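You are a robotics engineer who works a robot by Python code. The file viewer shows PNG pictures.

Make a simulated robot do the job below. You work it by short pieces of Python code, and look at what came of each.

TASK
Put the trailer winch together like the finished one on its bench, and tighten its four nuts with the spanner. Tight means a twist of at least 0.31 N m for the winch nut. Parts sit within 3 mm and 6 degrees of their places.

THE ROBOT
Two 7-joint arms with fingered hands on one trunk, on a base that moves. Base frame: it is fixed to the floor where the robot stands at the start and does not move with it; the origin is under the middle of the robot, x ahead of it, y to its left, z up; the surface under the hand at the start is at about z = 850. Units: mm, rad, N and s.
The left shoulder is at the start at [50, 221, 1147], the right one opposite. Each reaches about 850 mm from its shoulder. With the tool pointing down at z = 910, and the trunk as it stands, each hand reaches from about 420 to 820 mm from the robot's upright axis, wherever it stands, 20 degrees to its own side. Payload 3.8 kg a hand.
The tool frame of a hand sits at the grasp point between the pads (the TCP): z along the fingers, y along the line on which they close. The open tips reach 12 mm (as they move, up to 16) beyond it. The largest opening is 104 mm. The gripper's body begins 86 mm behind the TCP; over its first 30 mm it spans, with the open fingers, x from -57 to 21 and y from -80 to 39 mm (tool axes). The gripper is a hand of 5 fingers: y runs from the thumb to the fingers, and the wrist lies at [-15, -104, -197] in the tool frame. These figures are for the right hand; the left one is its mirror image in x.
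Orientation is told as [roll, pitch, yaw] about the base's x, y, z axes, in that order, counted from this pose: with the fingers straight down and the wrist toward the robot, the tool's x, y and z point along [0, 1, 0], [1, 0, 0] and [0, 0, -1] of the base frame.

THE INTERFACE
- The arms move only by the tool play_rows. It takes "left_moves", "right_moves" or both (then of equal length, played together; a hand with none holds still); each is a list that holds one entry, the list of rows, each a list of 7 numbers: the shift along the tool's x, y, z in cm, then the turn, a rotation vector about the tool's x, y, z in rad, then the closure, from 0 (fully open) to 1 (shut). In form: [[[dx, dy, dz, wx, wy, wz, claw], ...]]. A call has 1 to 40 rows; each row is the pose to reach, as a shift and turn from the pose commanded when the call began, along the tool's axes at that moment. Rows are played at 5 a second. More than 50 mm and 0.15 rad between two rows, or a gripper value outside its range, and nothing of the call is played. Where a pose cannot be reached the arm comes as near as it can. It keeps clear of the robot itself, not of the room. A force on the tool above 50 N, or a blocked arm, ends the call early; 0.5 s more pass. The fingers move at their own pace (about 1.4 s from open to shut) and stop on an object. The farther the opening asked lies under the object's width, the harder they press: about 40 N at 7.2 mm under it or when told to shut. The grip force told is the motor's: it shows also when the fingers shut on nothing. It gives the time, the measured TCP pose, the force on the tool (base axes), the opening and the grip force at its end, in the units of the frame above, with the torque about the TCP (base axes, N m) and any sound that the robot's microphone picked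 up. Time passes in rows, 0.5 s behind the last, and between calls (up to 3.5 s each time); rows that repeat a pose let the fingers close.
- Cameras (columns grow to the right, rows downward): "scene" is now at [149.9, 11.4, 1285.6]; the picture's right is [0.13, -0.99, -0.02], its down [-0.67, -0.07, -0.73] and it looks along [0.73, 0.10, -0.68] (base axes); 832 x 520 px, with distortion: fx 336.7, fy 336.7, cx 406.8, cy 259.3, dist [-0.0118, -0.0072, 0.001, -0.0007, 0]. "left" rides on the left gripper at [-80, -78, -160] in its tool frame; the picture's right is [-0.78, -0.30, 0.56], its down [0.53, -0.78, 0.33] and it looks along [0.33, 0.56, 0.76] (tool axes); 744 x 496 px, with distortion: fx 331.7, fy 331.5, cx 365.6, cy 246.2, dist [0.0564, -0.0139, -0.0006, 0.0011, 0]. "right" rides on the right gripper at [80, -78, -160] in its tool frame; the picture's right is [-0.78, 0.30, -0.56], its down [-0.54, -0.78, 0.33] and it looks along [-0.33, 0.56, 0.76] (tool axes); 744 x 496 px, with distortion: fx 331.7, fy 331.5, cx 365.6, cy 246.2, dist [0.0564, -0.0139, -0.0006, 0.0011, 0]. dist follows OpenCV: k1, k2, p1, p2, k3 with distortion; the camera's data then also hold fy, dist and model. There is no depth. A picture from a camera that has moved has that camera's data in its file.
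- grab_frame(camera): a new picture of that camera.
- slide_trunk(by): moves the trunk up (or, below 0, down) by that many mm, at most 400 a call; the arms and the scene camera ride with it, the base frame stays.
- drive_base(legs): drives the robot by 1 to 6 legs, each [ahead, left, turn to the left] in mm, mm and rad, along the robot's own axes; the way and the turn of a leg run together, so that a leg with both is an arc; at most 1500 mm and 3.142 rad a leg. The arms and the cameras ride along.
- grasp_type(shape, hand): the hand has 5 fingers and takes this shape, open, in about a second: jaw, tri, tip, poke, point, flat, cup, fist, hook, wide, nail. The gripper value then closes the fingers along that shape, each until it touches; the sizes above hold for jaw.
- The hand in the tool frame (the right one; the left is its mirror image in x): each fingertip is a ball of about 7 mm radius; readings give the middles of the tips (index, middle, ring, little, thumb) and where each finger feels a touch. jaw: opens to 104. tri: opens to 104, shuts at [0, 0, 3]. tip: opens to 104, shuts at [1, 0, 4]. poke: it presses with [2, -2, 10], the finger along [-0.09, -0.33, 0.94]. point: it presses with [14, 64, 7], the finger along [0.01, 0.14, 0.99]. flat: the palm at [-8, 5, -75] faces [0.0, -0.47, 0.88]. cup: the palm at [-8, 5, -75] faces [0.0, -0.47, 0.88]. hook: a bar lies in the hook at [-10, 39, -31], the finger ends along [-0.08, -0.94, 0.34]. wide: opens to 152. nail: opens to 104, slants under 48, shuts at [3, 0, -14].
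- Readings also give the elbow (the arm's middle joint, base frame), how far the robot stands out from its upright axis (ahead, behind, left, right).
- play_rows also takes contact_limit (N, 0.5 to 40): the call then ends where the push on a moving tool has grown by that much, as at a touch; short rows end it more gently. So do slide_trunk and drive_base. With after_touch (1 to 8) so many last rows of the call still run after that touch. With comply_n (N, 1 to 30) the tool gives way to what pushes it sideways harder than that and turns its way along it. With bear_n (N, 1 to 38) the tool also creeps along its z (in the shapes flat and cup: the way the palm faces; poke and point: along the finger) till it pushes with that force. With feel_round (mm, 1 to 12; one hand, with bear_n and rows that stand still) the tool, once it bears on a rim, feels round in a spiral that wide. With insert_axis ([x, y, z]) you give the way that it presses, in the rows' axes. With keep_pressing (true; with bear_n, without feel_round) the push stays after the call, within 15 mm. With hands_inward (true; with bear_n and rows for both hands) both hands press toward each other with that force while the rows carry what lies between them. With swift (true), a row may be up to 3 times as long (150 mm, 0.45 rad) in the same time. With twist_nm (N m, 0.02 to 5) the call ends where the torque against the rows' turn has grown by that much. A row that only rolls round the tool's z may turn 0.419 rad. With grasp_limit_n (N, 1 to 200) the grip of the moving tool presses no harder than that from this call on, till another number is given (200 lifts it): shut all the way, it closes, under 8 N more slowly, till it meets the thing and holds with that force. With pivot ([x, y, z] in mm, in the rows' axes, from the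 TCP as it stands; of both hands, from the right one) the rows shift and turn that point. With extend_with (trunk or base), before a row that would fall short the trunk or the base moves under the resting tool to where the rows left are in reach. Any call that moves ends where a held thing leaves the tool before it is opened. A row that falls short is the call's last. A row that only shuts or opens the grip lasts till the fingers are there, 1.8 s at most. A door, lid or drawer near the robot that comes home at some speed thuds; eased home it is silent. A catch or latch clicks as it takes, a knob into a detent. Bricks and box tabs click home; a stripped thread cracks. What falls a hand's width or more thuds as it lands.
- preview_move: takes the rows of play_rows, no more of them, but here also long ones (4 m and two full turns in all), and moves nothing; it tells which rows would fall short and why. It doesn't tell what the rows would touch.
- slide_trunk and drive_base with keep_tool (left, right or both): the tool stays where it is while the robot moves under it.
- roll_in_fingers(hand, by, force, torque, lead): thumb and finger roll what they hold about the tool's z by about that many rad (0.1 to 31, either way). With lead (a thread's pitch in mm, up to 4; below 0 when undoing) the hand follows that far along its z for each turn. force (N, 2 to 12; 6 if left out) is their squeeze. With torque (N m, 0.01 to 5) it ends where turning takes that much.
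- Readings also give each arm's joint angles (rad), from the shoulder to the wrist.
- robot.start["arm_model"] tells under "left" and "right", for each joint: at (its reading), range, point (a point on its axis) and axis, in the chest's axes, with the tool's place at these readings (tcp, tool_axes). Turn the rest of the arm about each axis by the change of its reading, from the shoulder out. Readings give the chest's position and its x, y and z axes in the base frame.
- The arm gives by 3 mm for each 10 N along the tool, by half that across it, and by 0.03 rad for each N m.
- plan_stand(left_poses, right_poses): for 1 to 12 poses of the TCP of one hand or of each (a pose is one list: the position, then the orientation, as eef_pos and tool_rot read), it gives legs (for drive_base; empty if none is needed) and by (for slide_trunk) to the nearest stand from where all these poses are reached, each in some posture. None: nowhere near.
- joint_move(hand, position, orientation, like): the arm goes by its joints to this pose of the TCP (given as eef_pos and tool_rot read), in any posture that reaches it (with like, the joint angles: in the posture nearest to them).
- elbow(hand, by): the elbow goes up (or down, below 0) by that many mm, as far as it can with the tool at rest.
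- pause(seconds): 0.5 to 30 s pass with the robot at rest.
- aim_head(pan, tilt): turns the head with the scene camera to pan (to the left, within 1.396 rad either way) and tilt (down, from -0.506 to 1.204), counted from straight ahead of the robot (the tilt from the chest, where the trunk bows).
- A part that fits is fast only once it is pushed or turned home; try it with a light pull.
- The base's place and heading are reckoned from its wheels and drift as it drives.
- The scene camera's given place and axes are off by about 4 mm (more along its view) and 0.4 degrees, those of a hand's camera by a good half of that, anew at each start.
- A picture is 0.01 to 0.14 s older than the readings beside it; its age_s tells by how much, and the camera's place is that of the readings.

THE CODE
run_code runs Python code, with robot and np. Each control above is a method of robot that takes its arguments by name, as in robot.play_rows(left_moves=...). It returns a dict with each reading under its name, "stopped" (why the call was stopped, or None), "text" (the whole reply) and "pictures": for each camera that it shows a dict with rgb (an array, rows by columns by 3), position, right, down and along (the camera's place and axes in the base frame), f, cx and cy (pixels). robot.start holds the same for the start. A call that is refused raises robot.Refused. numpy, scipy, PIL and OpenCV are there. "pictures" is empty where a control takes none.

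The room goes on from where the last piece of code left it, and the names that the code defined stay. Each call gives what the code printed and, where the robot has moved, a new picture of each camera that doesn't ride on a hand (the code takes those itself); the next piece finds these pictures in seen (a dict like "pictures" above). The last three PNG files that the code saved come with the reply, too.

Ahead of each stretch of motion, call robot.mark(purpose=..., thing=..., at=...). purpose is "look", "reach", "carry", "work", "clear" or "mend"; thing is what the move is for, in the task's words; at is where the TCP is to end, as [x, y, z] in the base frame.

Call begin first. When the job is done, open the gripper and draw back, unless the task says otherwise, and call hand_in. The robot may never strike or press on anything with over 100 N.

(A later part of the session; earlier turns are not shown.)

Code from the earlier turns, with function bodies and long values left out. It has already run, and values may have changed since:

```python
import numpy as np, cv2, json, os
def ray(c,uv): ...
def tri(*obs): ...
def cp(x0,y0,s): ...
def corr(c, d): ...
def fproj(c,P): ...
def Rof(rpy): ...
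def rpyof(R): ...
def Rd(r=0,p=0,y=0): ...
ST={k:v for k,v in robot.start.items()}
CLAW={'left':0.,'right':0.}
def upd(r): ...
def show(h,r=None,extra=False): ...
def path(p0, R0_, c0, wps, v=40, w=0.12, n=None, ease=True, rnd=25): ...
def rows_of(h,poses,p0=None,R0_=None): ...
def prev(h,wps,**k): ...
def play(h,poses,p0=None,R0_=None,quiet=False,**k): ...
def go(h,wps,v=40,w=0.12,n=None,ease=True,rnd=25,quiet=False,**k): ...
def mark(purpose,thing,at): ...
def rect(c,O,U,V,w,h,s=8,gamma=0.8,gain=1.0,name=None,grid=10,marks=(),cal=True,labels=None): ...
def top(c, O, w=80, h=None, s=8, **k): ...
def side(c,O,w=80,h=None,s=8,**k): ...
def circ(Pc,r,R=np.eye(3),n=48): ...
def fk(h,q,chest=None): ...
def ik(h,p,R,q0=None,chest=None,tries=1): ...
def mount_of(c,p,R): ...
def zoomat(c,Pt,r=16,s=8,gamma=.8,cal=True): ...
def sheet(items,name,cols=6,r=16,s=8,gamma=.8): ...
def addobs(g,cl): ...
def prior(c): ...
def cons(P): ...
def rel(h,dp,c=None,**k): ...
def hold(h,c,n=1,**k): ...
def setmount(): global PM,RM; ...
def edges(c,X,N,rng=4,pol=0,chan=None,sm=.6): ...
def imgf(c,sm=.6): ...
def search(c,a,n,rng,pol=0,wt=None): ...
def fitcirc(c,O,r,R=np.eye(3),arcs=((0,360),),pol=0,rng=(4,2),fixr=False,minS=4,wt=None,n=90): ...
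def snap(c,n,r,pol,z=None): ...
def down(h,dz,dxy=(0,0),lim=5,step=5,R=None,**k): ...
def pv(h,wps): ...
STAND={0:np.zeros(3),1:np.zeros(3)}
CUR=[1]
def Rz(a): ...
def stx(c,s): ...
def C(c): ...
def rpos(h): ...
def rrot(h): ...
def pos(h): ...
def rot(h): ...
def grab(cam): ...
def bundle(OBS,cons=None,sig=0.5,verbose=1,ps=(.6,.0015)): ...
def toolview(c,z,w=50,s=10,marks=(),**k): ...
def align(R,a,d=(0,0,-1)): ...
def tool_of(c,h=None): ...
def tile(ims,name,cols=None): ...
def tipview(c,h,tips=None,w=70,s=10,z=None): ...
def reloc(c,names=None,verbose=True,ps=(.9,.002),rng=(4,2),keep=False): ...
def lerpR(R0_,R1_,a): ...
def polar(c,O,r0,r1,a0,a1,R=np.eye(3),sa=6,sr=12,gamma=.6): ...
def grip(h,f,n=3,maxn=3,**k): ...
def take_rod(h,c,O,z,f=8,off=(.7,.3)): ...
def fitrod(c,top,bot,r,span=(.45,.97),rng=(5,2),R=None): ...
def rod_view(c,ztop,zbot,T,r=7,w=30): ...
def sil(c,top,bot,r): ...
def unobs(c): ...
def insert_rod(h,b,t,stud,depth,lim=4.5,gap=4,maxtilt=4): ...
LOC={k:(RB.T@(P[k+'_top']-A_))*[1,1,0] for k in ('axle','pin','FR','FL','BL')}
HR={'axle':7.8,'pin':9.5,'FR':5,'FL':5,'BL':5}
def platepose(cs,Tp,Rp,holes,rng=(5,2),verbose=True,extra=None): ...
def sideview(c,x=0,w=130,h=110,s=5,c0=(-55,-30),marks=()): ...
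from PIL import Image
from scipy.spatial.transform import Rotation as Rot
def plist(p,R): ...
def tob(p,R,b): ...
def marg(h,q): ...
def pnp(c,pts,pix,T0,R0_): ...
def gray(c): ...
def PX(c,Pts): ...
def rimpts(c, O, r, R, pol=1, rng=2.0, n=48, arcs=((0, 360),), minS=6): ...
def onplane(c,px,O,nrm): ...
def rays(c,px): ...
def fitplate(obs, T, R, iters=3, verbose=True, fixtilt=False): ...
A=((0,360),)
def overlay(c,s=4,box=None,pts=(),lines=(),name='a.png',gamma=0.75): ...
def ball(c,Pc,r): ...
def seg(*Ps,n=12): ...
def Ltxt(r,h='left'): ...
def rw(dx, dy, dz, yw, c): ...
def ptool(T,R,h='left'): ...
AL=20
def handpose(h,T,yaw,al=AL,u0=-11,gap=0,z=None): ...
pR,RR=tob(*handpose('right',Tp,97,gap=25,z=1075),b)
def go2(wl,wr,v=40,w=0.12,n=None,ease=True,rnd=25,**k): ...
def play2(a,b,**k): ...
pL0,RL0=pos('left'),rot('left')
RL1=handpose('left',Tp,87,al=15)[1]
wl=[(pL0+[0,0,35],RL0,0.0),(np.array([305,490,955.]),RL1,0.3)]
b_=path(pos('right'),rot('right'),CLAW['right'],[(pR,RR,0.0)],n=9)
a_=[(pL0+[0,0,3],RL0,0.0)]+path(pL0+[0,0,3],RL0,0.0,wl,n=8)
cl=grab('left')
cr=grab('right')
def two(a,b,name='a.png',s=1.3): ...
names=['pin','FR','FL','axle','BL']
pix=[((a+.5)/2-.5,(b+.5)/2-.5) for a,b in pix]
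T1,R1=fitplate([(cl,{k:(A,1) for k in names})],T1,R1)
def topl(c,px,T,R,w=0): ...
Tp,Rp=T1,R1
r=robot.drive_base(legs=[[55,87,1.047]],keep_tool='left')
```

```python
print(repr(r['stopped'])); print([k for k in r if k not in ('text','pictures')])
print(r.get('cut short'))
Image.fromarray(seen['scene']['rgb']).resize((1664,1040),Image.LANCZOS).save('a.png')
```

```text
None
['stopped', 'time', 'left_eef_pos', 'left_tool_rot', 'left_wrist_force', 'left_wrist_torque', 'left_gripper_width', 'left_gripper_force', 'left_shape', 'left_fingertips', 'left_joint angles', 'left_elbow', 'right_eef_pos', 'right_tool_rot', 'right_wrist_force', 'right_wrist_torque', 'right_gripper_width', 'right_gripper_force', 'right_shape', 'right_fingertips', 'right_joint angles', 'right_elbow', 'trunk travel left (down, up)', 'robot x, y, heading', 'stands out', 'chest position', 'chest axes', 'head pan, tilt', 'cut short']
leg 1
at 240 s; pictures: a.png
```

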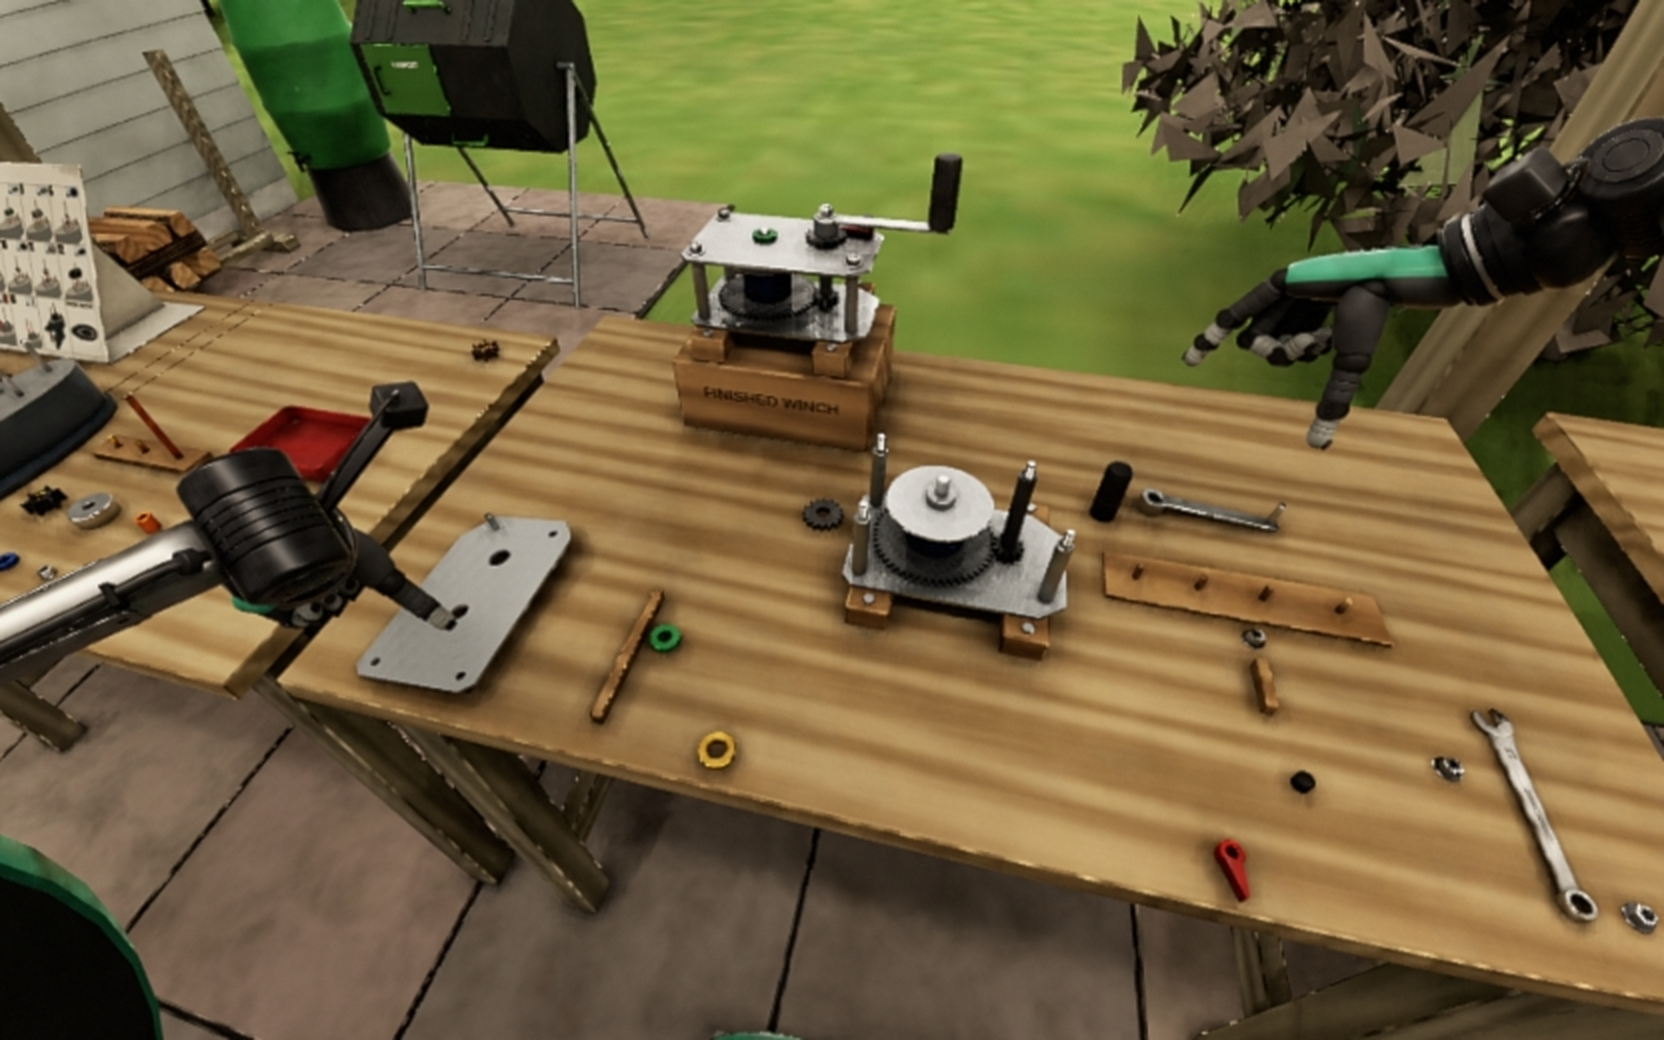

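```python
r=robot.drive_base(legs=[[52,75,0.889]],keep_tool='left'); upd(r); print(r['text'])
```

```text
time: 249.3
left_eef_pos: [304.2, 492.1, 952.8]
left_tool_rot: [-0.255, 0.002, 1.53]
left_wrist_force: [1.0, 0.5, 0.7]
left_wrist_torque: [0.01, 0.0, 0.02]
left_gripper_width: 90.5
left_gripper_force: 0.1
left_shape: tip
left_fingertips: [[1.0, 58.4, 1.4], [9.3, -4.1, -46.6], [25.1, -6.4, -54.8], [36.1, -7.6, -61.5], [0.5, -59.8, 0.8]]
left_joint angles: [0.808, 0.143, -1.077, 1.719, 0.094, -1.716, 1.613]
left_elbow: [-81.1, 423.1, 1050.0]
right_eef_pos: [513.0, 514.1, 1075.5]
right_tool_rot: [0.347, -0.002, 1.698]
right_wrist_force: [0.2, -0.6, -0.8]
right_wrist_torque: [0.05, 0.01, 0.03]
right_gripper_width: 90.4
right_gripper_force: 0.0
right_shape: tip
right_fingertips: [[0.5, 57.8, 2.1], [-8.6, -4.6, -47.4], [-24.9, -6.6, -55.0], [-36.2, -8.5, -61.2], [0.1, -60.1, 1.3]]
right_joint angles: [1.428, 0.773, -1.196, 1.04, 1.883, -1.229, -0.367]
right_elbow: [482.8, 116.6, 1218.8]
trunk travel left (down, up): [-324.0, 132.0]
robot x, y, heading: [11.0, 102.0, 1.051]
stands out: [680.0, 370.0, 348.0, 473.0]
chest position: [1.7, 86.7, 1253.0]
chest axes: [[0.4956, 0.8672, -0.048], [-0.8682, 0.4962, 0.0006], [0.0243, 0.0414, 0.9988]]
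head pan, tilt: [0.199, 0.75]
at 249 s; pictures: scene
```

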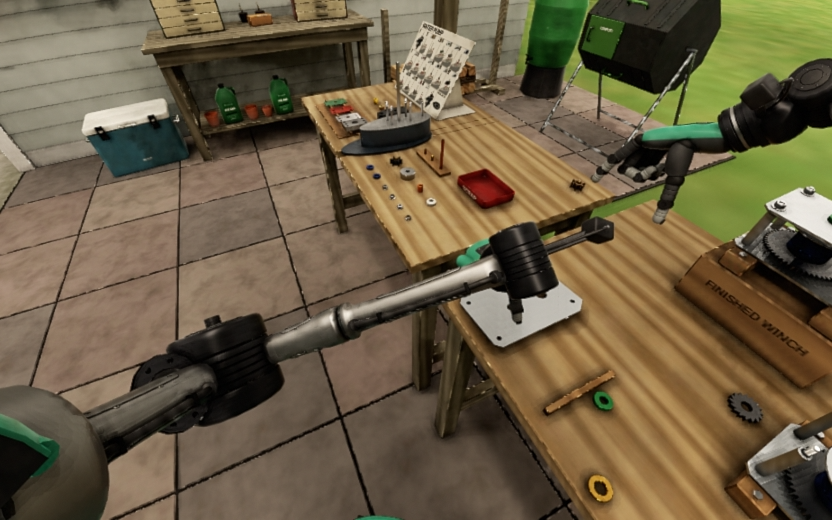

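```python
STAND[3]=np.array(STAND[2]).copy(); CUR[0]=3
cl=grab('left'); cr=grab('right'); cs=grab('scene')
OUT=np.array([(66.3,70,0),(66.3,-95,0),(39.7,-129.5,0),(-48.5,-129.5,0),(-66.3,-105.3,0),(-66.3,70,0),(-56,79,0),(56,79,0),(66.3,70,0)])
def circ3(O,r,R=np.eye(3),n=30):
    t=np.linspace(0,2*np.pi,n); return O+r*(np.outer(np.cos(t),R[:,0])+np.outer(np.sin(t),R[:,1]))
def plines(T,R): return [(seg(*(T+OUT@R.T)),(255,0,0))]+[(circ3(T+R@LOC[k],HR[k],R),(0,255,0)) for k in LOC]
overlay(cl,2,None,[],plines(Tp,Rp),'a.png',gamma=1)
overlay(cr,2,None,[],plines(Tp,Rp),'b.png',gamma=1)
```

```text
at 251 s; pictures: a.png, b.png
```

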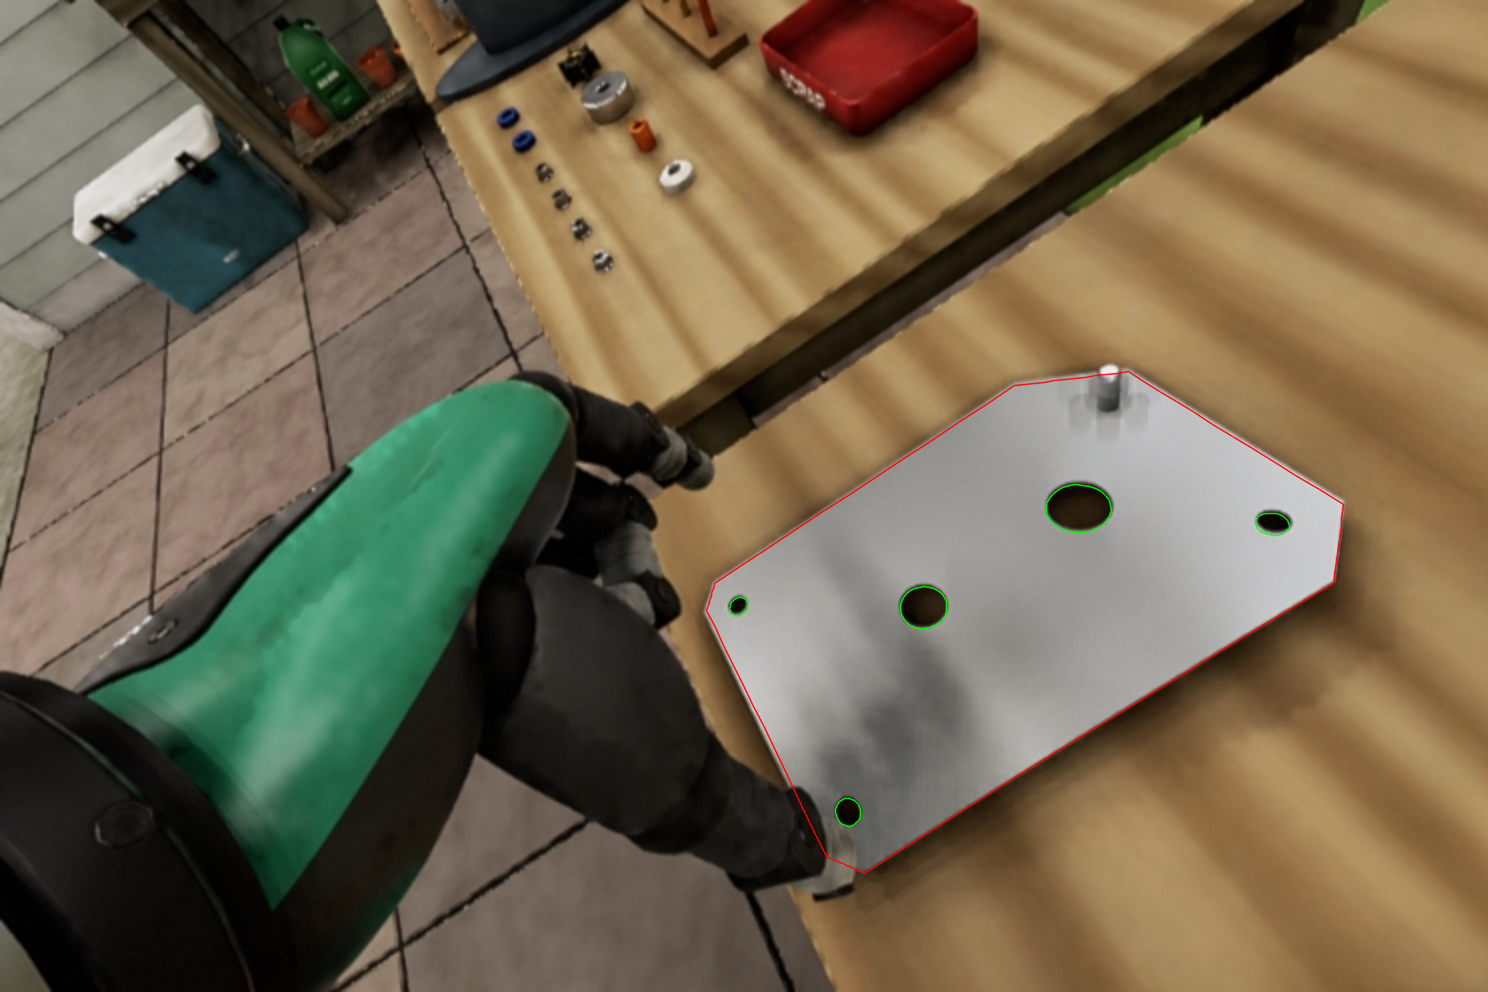

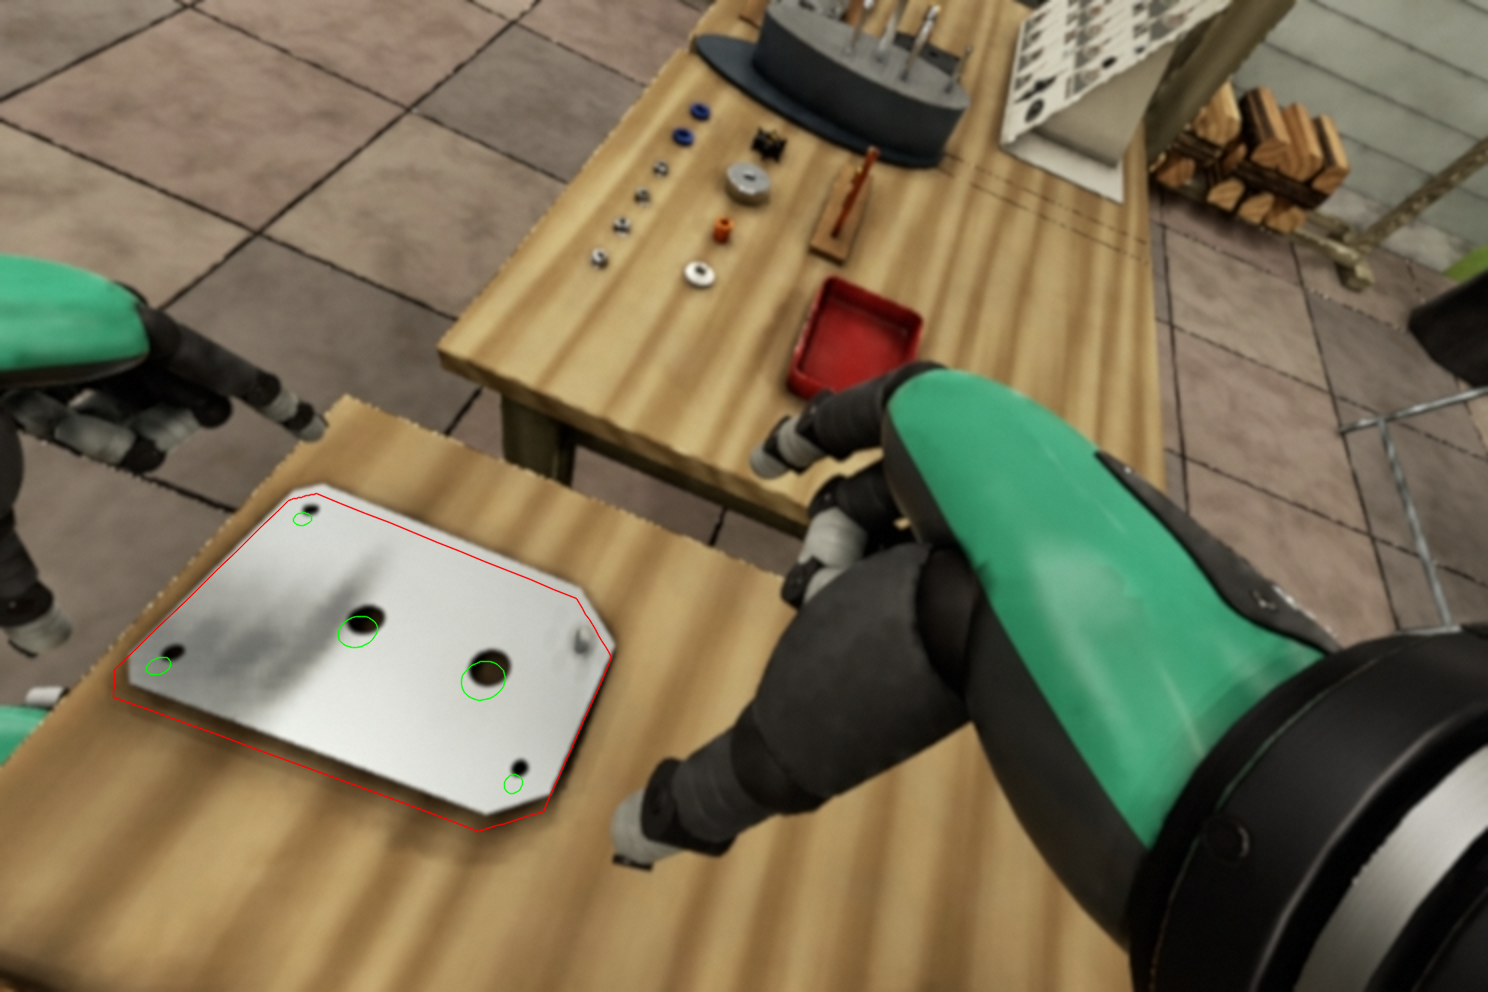

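```python
TL,RL=fitplate([(cl,{k:(A,1) for k in names})],Tp,Rp)
pix=[(490,667),(519,768),(174,652),(366,619),(310,509)]
pix=[((a+.5)/2-.5,(b+.5)/2-.5) for a,b in pix]
TR,RRp,res=pnp(cr,[LOC[k] for k in names],pix,Tp,Rp); print(res.round(2))
TR,RRp=fitplate([(cr,{k:(A,1) for k in names})],TR,RRp)
for c in (cl,cr): print(c['cam'],c['position'],C(c)['position'],c['age_s'],c[c['cam']+'_p'],c[c['cam']+'_R'].T@(np.array(c['position'])-c[c['cam']+'_p']))
for T,R in ((TL,RL),(TR,RRp)):
    print([(T+R@np.array([u,v,-4])).round(1).tolist() for u,v in ((66.5,70),(66.5,-95),(0,79),(0,-129.5))])
```

```text
plate [355.06 502.48 866.94] [-0.24  7.46 97.09] rms 0.11 [('pin', 48), ('FR', 48), ('FL', 48), ('axle', 48), ('BL', 48)] dr -0.0
[-0.3   0.08  0.05 -0.2  -0.2   0.15  0.26  0.11  0.22 -0.17]
plate [352.98 509.99 862.27] [ 0.23  7.21 97.29] rms 0.14 [('pin', 48), ('FR', 48), ('FL', 48), ('axle', 48), ('BL', 48)] dr -0.45
left [ 336.9  413.6 1130. ] [ 339.09  414.27 1125.54] 0.037 [304.2 492.1 952.8] [ -79.37  -77.46 -162.27]
right [ 500.5  435.3 1253.3] [ 501.09  431.62 1253.99] 0.041 [ 513.   514.1 1075.5] [  81.58  -76.22 -159.73]
[[277.5, 558.7, 854.1], [441.3, 579.2, 854.7], [276.8, 492.2, 862.6], [483.6, 518.0, 863.5]]
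[[275.2, 566.1, 850.2], [438.9, 586.9, 849.6], [274.7, 499.5, 858.6], [481.5, 525.9, 857.8]]
at 251 s; pictures: none, as the robot has not moved
```

```python
def handpose(h,T,yaw,al=AL,u0=-11,gap=0,z=None):
    Rzz=Rot.from_euler('z',yaw,degrees=True).as_matrix()
    s=1 if h=='left' else -1
    v=(79+7.5+gap) if h=='left' else (-129.5-7.5-gap)
    R=Rzz@Rot.from_euler('x',-s*al,degrees=True).as_matrix()@Rd(0,0,0)
    p=np.array(T,float)+Rzz@np.array([u0,v,0])
    if z is not None: p[2]=z
    return p,R
pl_,Rl_=handpose('left',TL,97.1,gap=8,z=885); pr_,Rr_=handpose('right',TR,97.3,gap=10,z=885)
print(pl_,pr_)
wl=[(pl_+[0,0,35],Rl_,0.5),(pl_,Rl_,0.635)]; wr=[(pr_,Rr_,0.635)]
print(go2(wl,wr,v=32,dry=True))
mark('reach','top plate',pr_)
go2(wl,wr,v=32)
print(ST['left_fingertips'],ST['right_fingertips'])
cl=grab('left'); cr=grab('right'); cs=grab('scene')
overlay(cl,2,None,[],plines(TL,RL),'a.png',gamma=1)
overlay(cr,2,None,[],plines(TR,RRp),'b.png',gamma=1)
```

```text
[262.64 479.88 885.  ] [500.18 517.76 885.  ]
every row is in reach
left fingertips at the last pose, as now bent (base frame): [[254.0, 538.0, 883.0], [237.0, 473.0, 926.0], [220.0, 468.0, 928.0], [207.0, 466.0, 931.0], [269.0, 421.0, 884.0]]
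right fingertips at the last pose, as now bent (base frame): [[490.0, 576.0, 884.0], [523.0, 518.0, 927.0], [542.0, 517.0, 929.0], [554.0, 518.0, 932.0], [506.0, 459.0, 885.0]]
left t 255.4 pos [261.1, 481.0, 883.7] rot [-20.1  -0.1  97.2] F [0.4, 0.5, -0.8] T [0.0, -0.02, 0.03] w 36.8 g 0.1 stopped None
   | left joints allow a turn about the tool's z of: [6.283, -0.873]
   | right joints allow a turn about the tool's z of: [2.094, -0.175]
right t 255.4 pos [498.9, 518.8, 885.2] rot [19.9 -0.1 97.3] F [-0.3, 0.7, -0.1] T [-0.02, 0.0, 0.03] w 39.2 g 0.0 stopped None
   | left joints allow a turn about the tool's z of: [6.283, -0.873]
   | right joints allow a turn about the tool's z of: [2.094, -0.175]
[[0.9, 25.8, 4.6], [9.3, -4.1, -46.6], [25.1, -6.4, -54.8], [37.5, -8.2, -60.8], [0.0, -26.6, 3.3]] [[0.5, 25.9, 4.3], [-8.6, -4.6, -47.4], [-25.2, -6.5, -56.3], [-36.2, -8.5, -61.2], [0.1, -26.3, 3.0]]
at 255 s; pictures: scene, a.png, b.png
```

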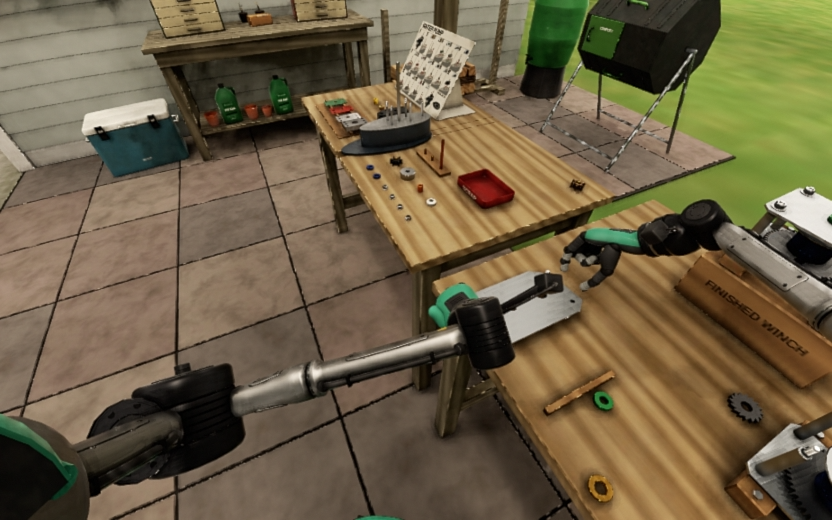

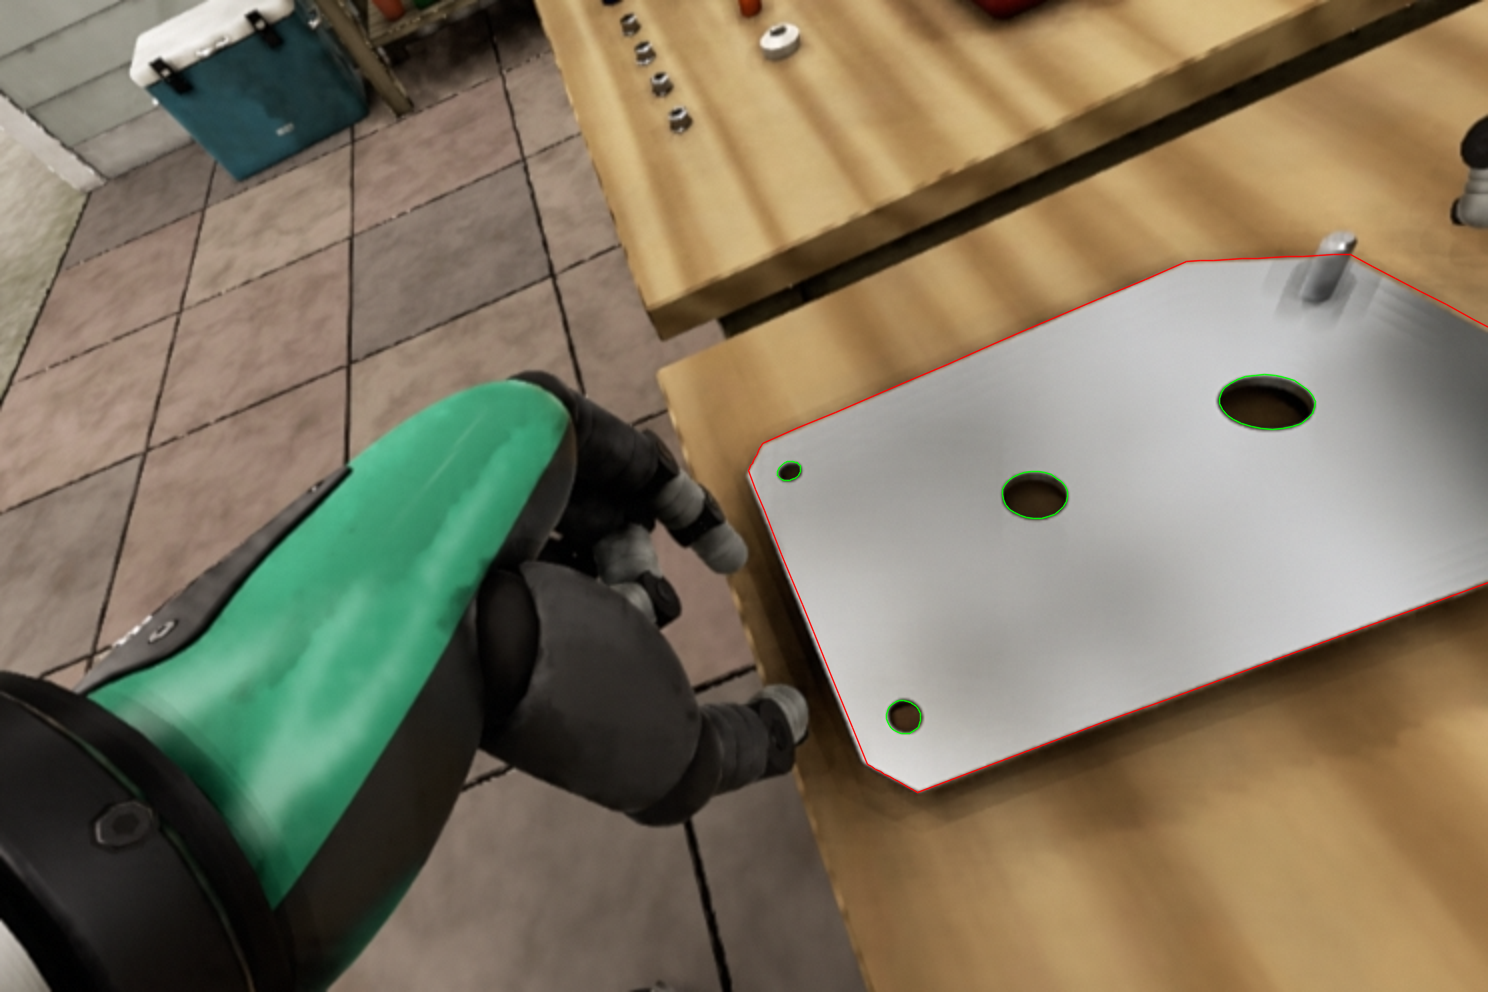

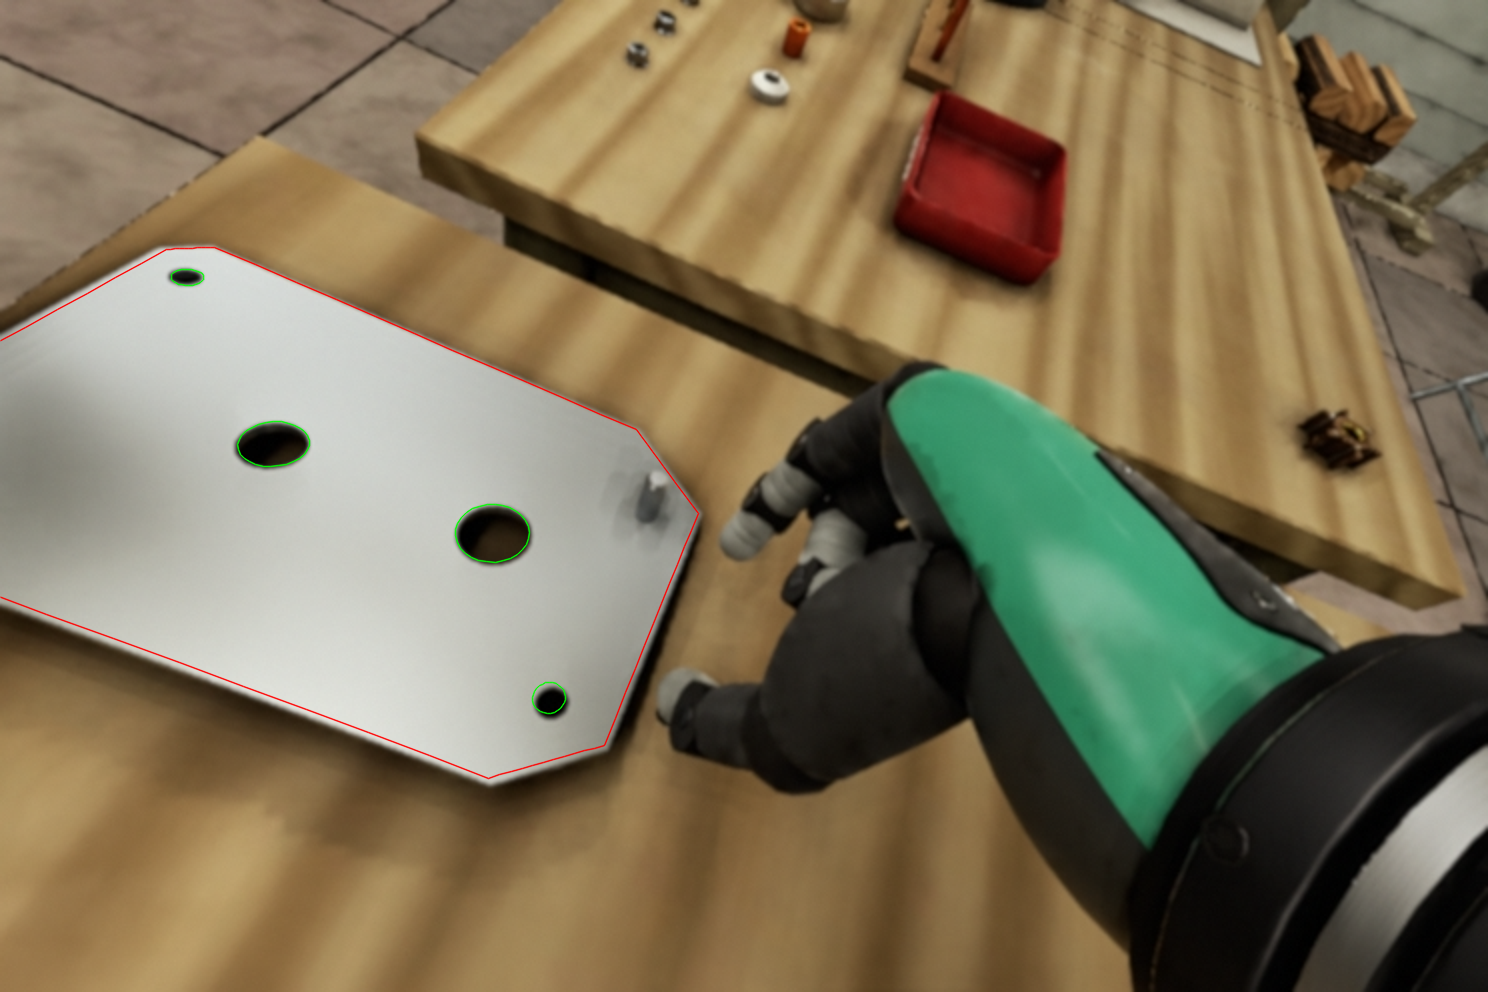

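```python
TL,RL=fitplate([(cl,{k:(A,1) for k in ['pin','FL','axle','BL']})],TL,RL)
TR,RRp=fitplate([(cr,{k:(A,1) for k in ['pin','FR','axle','BL']})],TR,RRp)
for T,R in ((TL,RL),(TR,RRp)):
    print([(T+R@np.array([u,v,-4])).round(1).tolist() for u,v in ((66.5,70),(66.5,-95),(0,79),(0,-129.5))])
yawL=Rot.from_matrix(RL).as_euler('xyz',degrees=True)[2]; yawR=Rot.from_matrix(RRp).as_euler('xyz',degrees=True)[2]
pl_,Rl_=handpose('left',TL,yawL,gap=3.5,z=868); pr_,Rr_=handpose('right',TR,yawR,gap=3.5,z=865)
go2([(pl_,Rl_,0.635)],[(pr_,Rr_,0.635)],n=3)
r=down('left',12,lim=2.5,step=3); print(ST.get('left_touch'),ST['left_fingertips'])
r=down('right',12,lim=2.5,step=3); print(ST.get('right_touch'),ST['right_fingertips'])
```

```text
plate [355.38 502.75 865.8 ] [-0.2   7.65 97.19] rms 0.11 [('pin', 48), ('FL', 48), ('axle', 48), ('BL', 48)] dr 0.08
plate [354.82 508.43 864.93] [ 0.05  7.31 97.27] rms 0.13 [('pin', 48), ('FR', 48), ('axle', 48), ('BL', 48)] dr -0.14
[[277.8, 558.8, 852.7], [441.5, 579.5, 853.3], [277.1, 492.3, 861.6], [483.9, 518.5, 862.3]]
[[277.1, 564.5, 852.6], [440.8, 585.4, 852.4], [276.5, 497.9, 861.0], [483.3, 524.3, 860.9]]
left t 256.6 pos [267.6, 480.4, 869.4] rot [-20.1   0.1  97.2] F [-0.5, 0.2, 0.6] T [-0.01, -0.02, 0.02] w 38.5 g 0.1 stopped None
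   | left joints allow a turn about the tool's z of: [6.283, -0.873]
   | right joints allow a turn about the tool's z of: [2.094, -0.175]
right t 256.6 pos [495.0, 515.5, 864.3] rot [20.2  0.2 97.4] F [0.8, 0.3, -0.2] T [0.0, 0.02, 0.0] w 38.3 g 0.0 stopped None
   | left joints allow a turn about the tool's z of: [6.283, -0.873]
   | right joints allow a turn about the tool's z of: [2.094, -0.175]
left t 258.0 pos [266.5, 480.0, 862.9] rot [-20.1   0.2  96.9] F [0.0, 0.2, 0.8] T [-0.05, 0.02, -0.01] w 38.8 g 0.0 stopped stopped in row 4 (left hand): the force on the tool changed by as much as was asked; the commanded pose now lies on the row's line, as far along as the tool got
   | left_touch: [-, -, -, -, [6.7, -29.7, 10.9]]
   | left joints allow a turn about the tool's z of: [6.283, -1.047]
   | stopped in row 4 (left hand): the force on the tool changed by as much as was asked; the commanded pose now lies on the row's line, as far along as the tool got
[None, None, None, None, [6.7, -29.7, 10.9]] [[0.9, 25.8, 4.6], [9.3, -4.1, -46.6], [25.1, -6.4, -54.8], [37.5, -8.2, -60.8], [0.0, -26.6, 3.3]]
right t 259.0 pos [495.8, 516.0, 863.4] rot [20.2  0.3 97.4] F [0.7, -0.5, 0.9] T [-0.04, 0.01, -0.02] w 39.0 g 0.2 stopped stopped in row 3 (right hand): the force on the tool changed by as much as was asked; the commanded pose now lies on the row's line, as far along as the tool got
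   | left_touch: [-, -, -, -, [5.8, -28.7, 11.1]]
   | right_touch: [-, -, -, -, [-5.0, -29.2, 11.7]]
   | right joints allow a turn about the tool's z of: [2.094, -0.175]
   | stopped in row 3 (right hand): the force on the tool changed by as much as was asked; the commanded pose now lies on the row's line, as far along as the tool got
[None, None, None, None, [-5.0, -29.2, 11.7]] [[0.5, 25.9, 4.3], [-8.6, -4.6, -47.4], [-24.7, -6.6, -55.4], [-36.6, -8.3, -61.5], [0.1, -26.3, 3.0]]
at 259 s; pictures: scene
```

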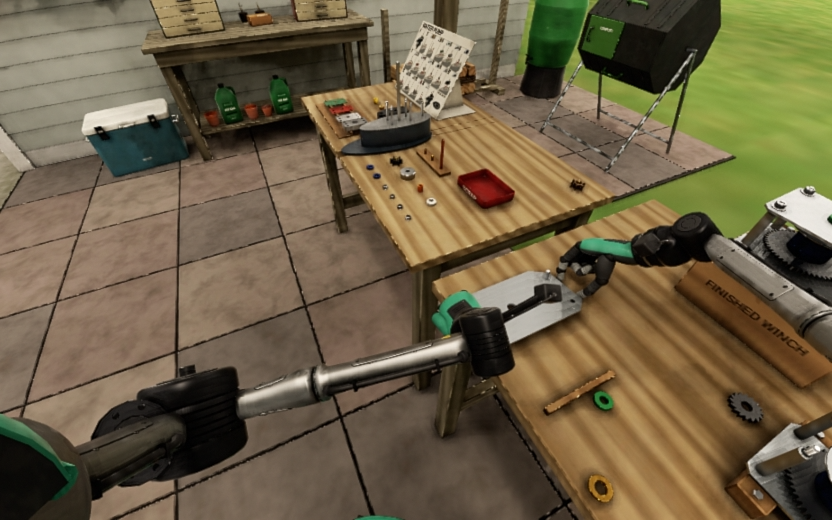

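```python
def rigid(h,C0,dp,rv):
    Q=Rot.from_rotvec(rv).as_matrix()
    return C0+dp+Q@(pos(h)-C0),Q@rot(h)
def carry2(C0,steps,N=10,dry=False,**k):
    # steps: list of (dp world, rotvec world) of the point C0, from the present poses
    rows={}
    for h in ('left','right'):
        R=rot(h); rows[h]=[[*map(float,R.T@np.array(dp)/10),*map(float,R.T@np.array(rv)),CLAW[h]] for dp,rv in steps]
    piv=list(map(float,rot('right').T@(np.array(C0)-pos('right'))))
    if dry:
        a=[(*rigid('left',C0,np.array(dp),np.array(rv)),CLAW['left']) for dp,rv in steps]; b=[(*rigid('right',C0,np.array(dp),np.array(rv)),CLAW['right']) for dp,rv in steps]
        return play2(a,b,dry=True).split('\n')[0]
    r=robot.play_rows(left_moves=[rows['left']],right_moves=[rows['right']],pivot=piv,bear_n=N,hands_inward=True,**k); upd(r)
    print('\n'.join(l for l in r['text'].split('\n') if not any(s in l for s in ('elbow','shape','chest','head','stands','trunk','allow','gripper'))))
    return r
vdir=Rot.from_euler('z',97.2,degrees=True).apply([0,1,0]); udir=Rot.from_euler('z',97.2,degrees=True).apply([1,0,0])
Cm=(pos('left')+pos('right'))/2
rv=vdir*np.radians(2.3)
steps=[([0,0,-0.4],rv*0.5)]+[([0,0,-0.7],rv)]*8
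mark('reach','top plate',pos('right')+vdir*4)
r=carry2(Cm,steps,N=10)
cl=grab('left'); cr=grab('right'); two(cl,cr)
```

```text
time: 261.3
left_eef_pos: [271.9, 482.8, 864.0]
left_tool_rot: [-0.346, 0.033, 1.704]
left_wrist_force: [-12.9, -2.1, 5.7]
left_mean force: [-10.66, -2.45, 5.21]
left_wrist_torque: [0.2, 0.08, 0.14]
left_fingertips: [[0.8, 25.1, 4.1], [9.3, -4.1, -46.6], [25.1, -6.4, -54.8], [37.5, -8.2, -60.8], [0.8, -26.8, 3.1]]
left_touch: [[0.7, 25.9, 8.0], -, -, -, [-5.0, -27.9, 1.5]]
left_joint angles: [0.613, 0.218, -1.127, 1.71, -0.066, -1.588, 1.866]
right_eef_pos: [490.0, 513.6, 864.6]
right_tool_rot: [0.343, 0.04, 1.696]
right_wrist_force: [10.6, 3.2, 0.4]
right_mean force: [8.91, 1.45, 0.88]
right_wrist_torque: [0.08, -0.04, -0.05]
right_fingertips: [[0.5, 25.9, 4.3], [-8.6, -4.6, -47.4], [-24.7, -6.6, -55.4], [-36.6, -8.3, -61.5], [-0.8, -26.5, 2.9]]
right_touch: [[2.1, 26.5, 6.7], -, -, -, [5.3, -27.5, 3.0]]
right_joint angles: [1.11, 0.6, -1.206, 0.808, 1.873, -0.976, -0.623]
at 261 s; pictures: scene, a.png
```

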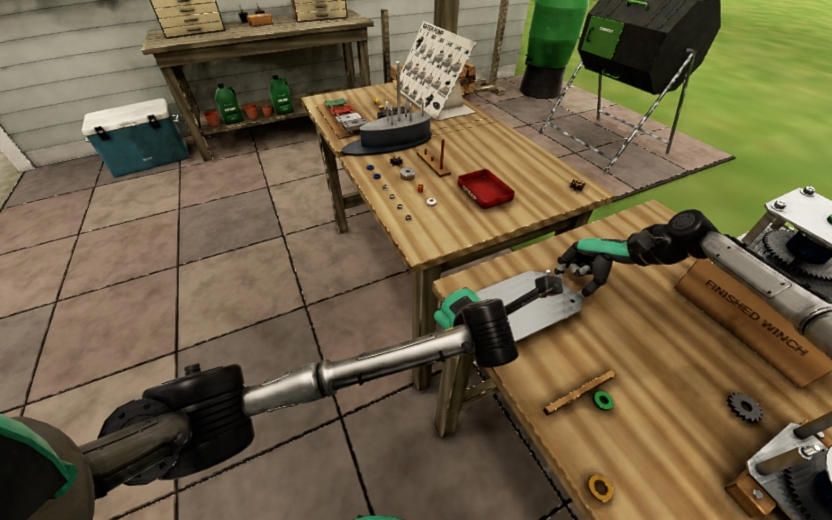

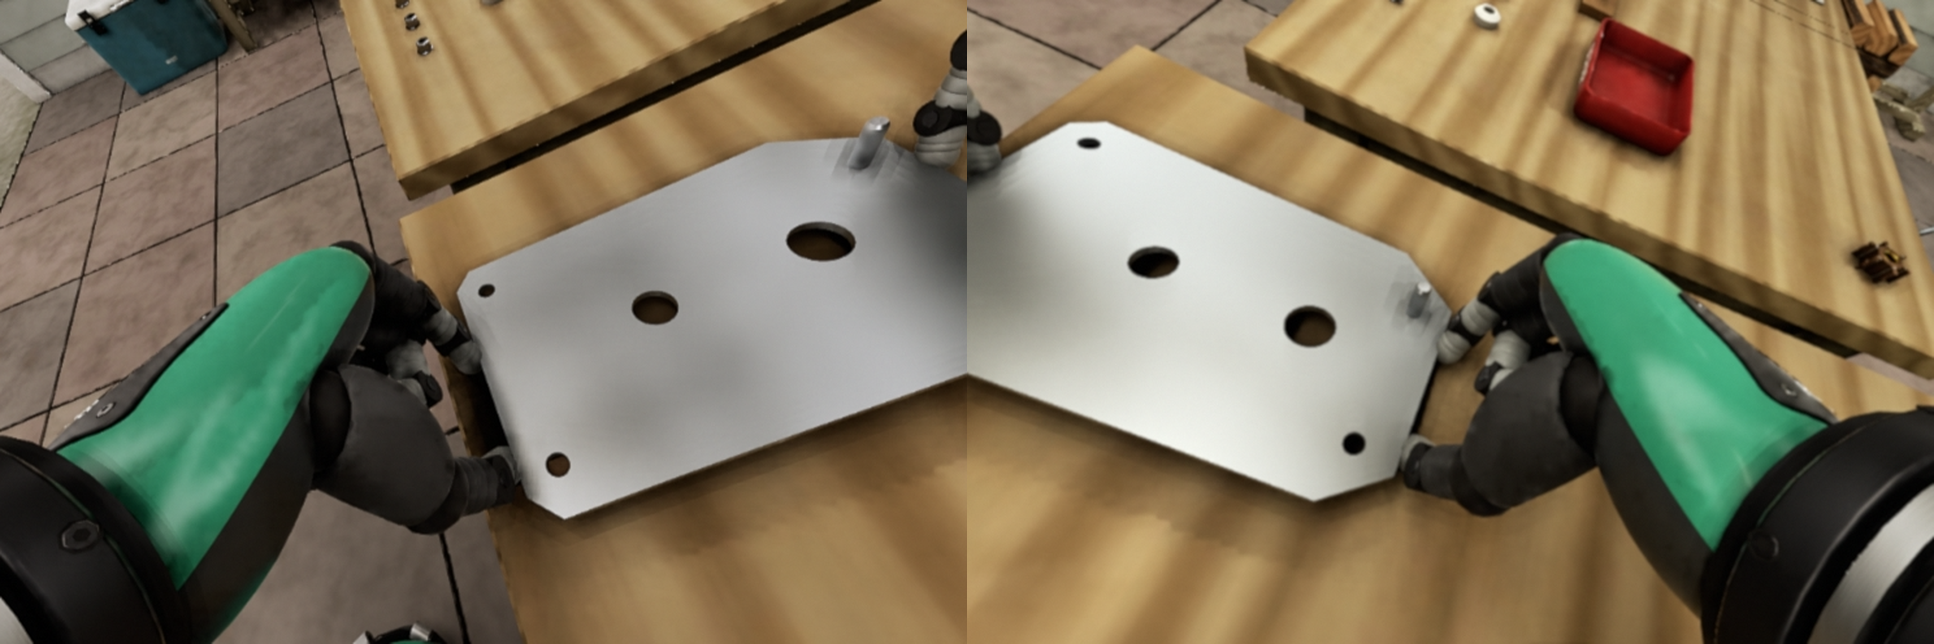

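```python
def inhand(c,T,R):
    h=c['cam']; p,Rh=tool_of(c) if False else (pos(h),rot(h))
    return Rh.T@(T-p),Rh.T@R
TL,RL=fitplate([(cl,{k:(A,1) for k in ['pin','FL','axle','BL']})],TL,RL)
TR,RRp=fitplate([(cr,{k:(A,1) for k in ['pin','FR','axle','BL']})],TR,RRp)
HL0=inhand(cl,TL,RL); HR0=inhand(cr,TR,RRp)
Cm=(pos('left')+pos('right'))/2
steps=[([0,0,z],[0,0,0]) for z in (1.5,4,7,11,15,15,15,15)]
mark('carry','top plate',pos('right')+[0,0,15])
r=carry2(Cm,steps,N=12)
def relook():
    global cl,cr,TL,RL,TR,RRp,HL1,HR1
    cl=grab('left'); cr=grab('right')
    TL,RL=fitplate([(cl,{k:(A,1) for k in ['pin','FL','axle','BL']})],pos('left')+rot('left')@HL1[0],rot('left')@HL1[1],iters=5)
    TR,RRp=fitplate([(cr,{k:(A,1) for k in ['pin','FR','axle','BL']})],pos('right')+rot('right')@HR1[0],rot('right')@HR1[1],iters=5)
    HL1=inhand(cl,TL,RL); HR1=inhand(cr,TR,RRp)
    for h,H0,H1,v in (('left',HL0,HL1,79),('right',HR0,HR1,-129.5)):
        print(h,'contacts moved (tool)',[((H1[0]+H1[1]@np.array([u,v,-4]))-(H0[0]+H0[1]@np.array([u,v,-4]))).round(1).tolist() for u in (15,-37)],'bottom corner',[(H1[0]+H1[1]@np.array([u,v,-4])).round(1).tolist() for u in (15,-37)])
HL1,HR1=HL0,HR0
relook(); two(cl,cr)
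```

```text
plate [354.98 503.15 866.1 ] [-0.29  7.55 97.14] rms 0.12 [('pin', 48), ('FL', 48), ('axle', 48), ('BL', 48)] dr 0.09
plate [355.25 506.92 863.08] [ 0.1   7.4  97.23] rms 0.15 [('pin', 48), ('FR', 48), ('axle', 48), ('BL', 48)] dr -0.1
time: 263.4
left_eef_pos: [275.4, 482.0, 874.9]
left_tool_rot: [-0.343, 0.042, 1.697]
left_wrist_force: [-5.5, -0.9, -2.0]
left_mean force: [-10.27, -1.32, -1.22]
left_wrist_torque: [0.05, 0.06, -0.1]
left_fingertips: [[-2.4, 9.5, 0.1], [7.8, -3.8, -51.3], [25.0, -6.2, -57.7], [36.5, -7.7, -65.3], [5.3, -11.4, 0.0]]
left_touch: [-, -, -, -, [2.2, -14.3, 8.9]]
left_joint angles: [0.623, 0.211, -1.11, 1.73, -0.049, -1.613, 1.843]
right_eef_pos: [489.3, 513.9, 875.3]
right_tool_rot: [0.344, 0.044, 1.703]
right_wrist_force: [5.6, 0.1, -1.5]
right_mean force: [10.29, 1.52, -3.18]
right_wrist_torque: [0.05, -0.09, 0.19]
right_fingertips: [[2.2, 24.6, 3.3], [-8.6, -4.6, -47.4], [-24.7, -6.6, -55.4], [-36.6, -8.3, -61.5], [-1.2, -27.5, 3.1]]
right_touch: [-, -, -, -, [1.8, -32.8, 11.9]]
right_joint angles: [1.122, 0.627, -1.206, 0.86, 1.857, -0.991, -0.585]
plate [355.14 501.65 878.11] [-3.48 11.37 95.46] rms 0.68 [('pin', 12), ('FL', 48), ('axle', 17), ('BL', 48)] dr -0.09
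plate [355.28 509.13 863.32] [ 0.09  7.29 95.46] rms 0.14 [('pin', 48), ('FR', 48), ('axle', 48), ('BL', 48)] dr -0.13
left contacts moved (tool) [[3.9, 1.0, 2.7], [4.0, 1.4, -0.5]] bottom corner [[-0.1, 25.8, 7.8], [-1.4, -25.6, -0.4]]
right contacts moved (tool) [[-4.9, -1.7, 9.3], [-3.2, -1.7, 10.2]] bottom corner [[-1.8, 24.0, 17.4], [1.5, -27.8, 14.0]]
at 263 s; pictures: scene, a.png
```

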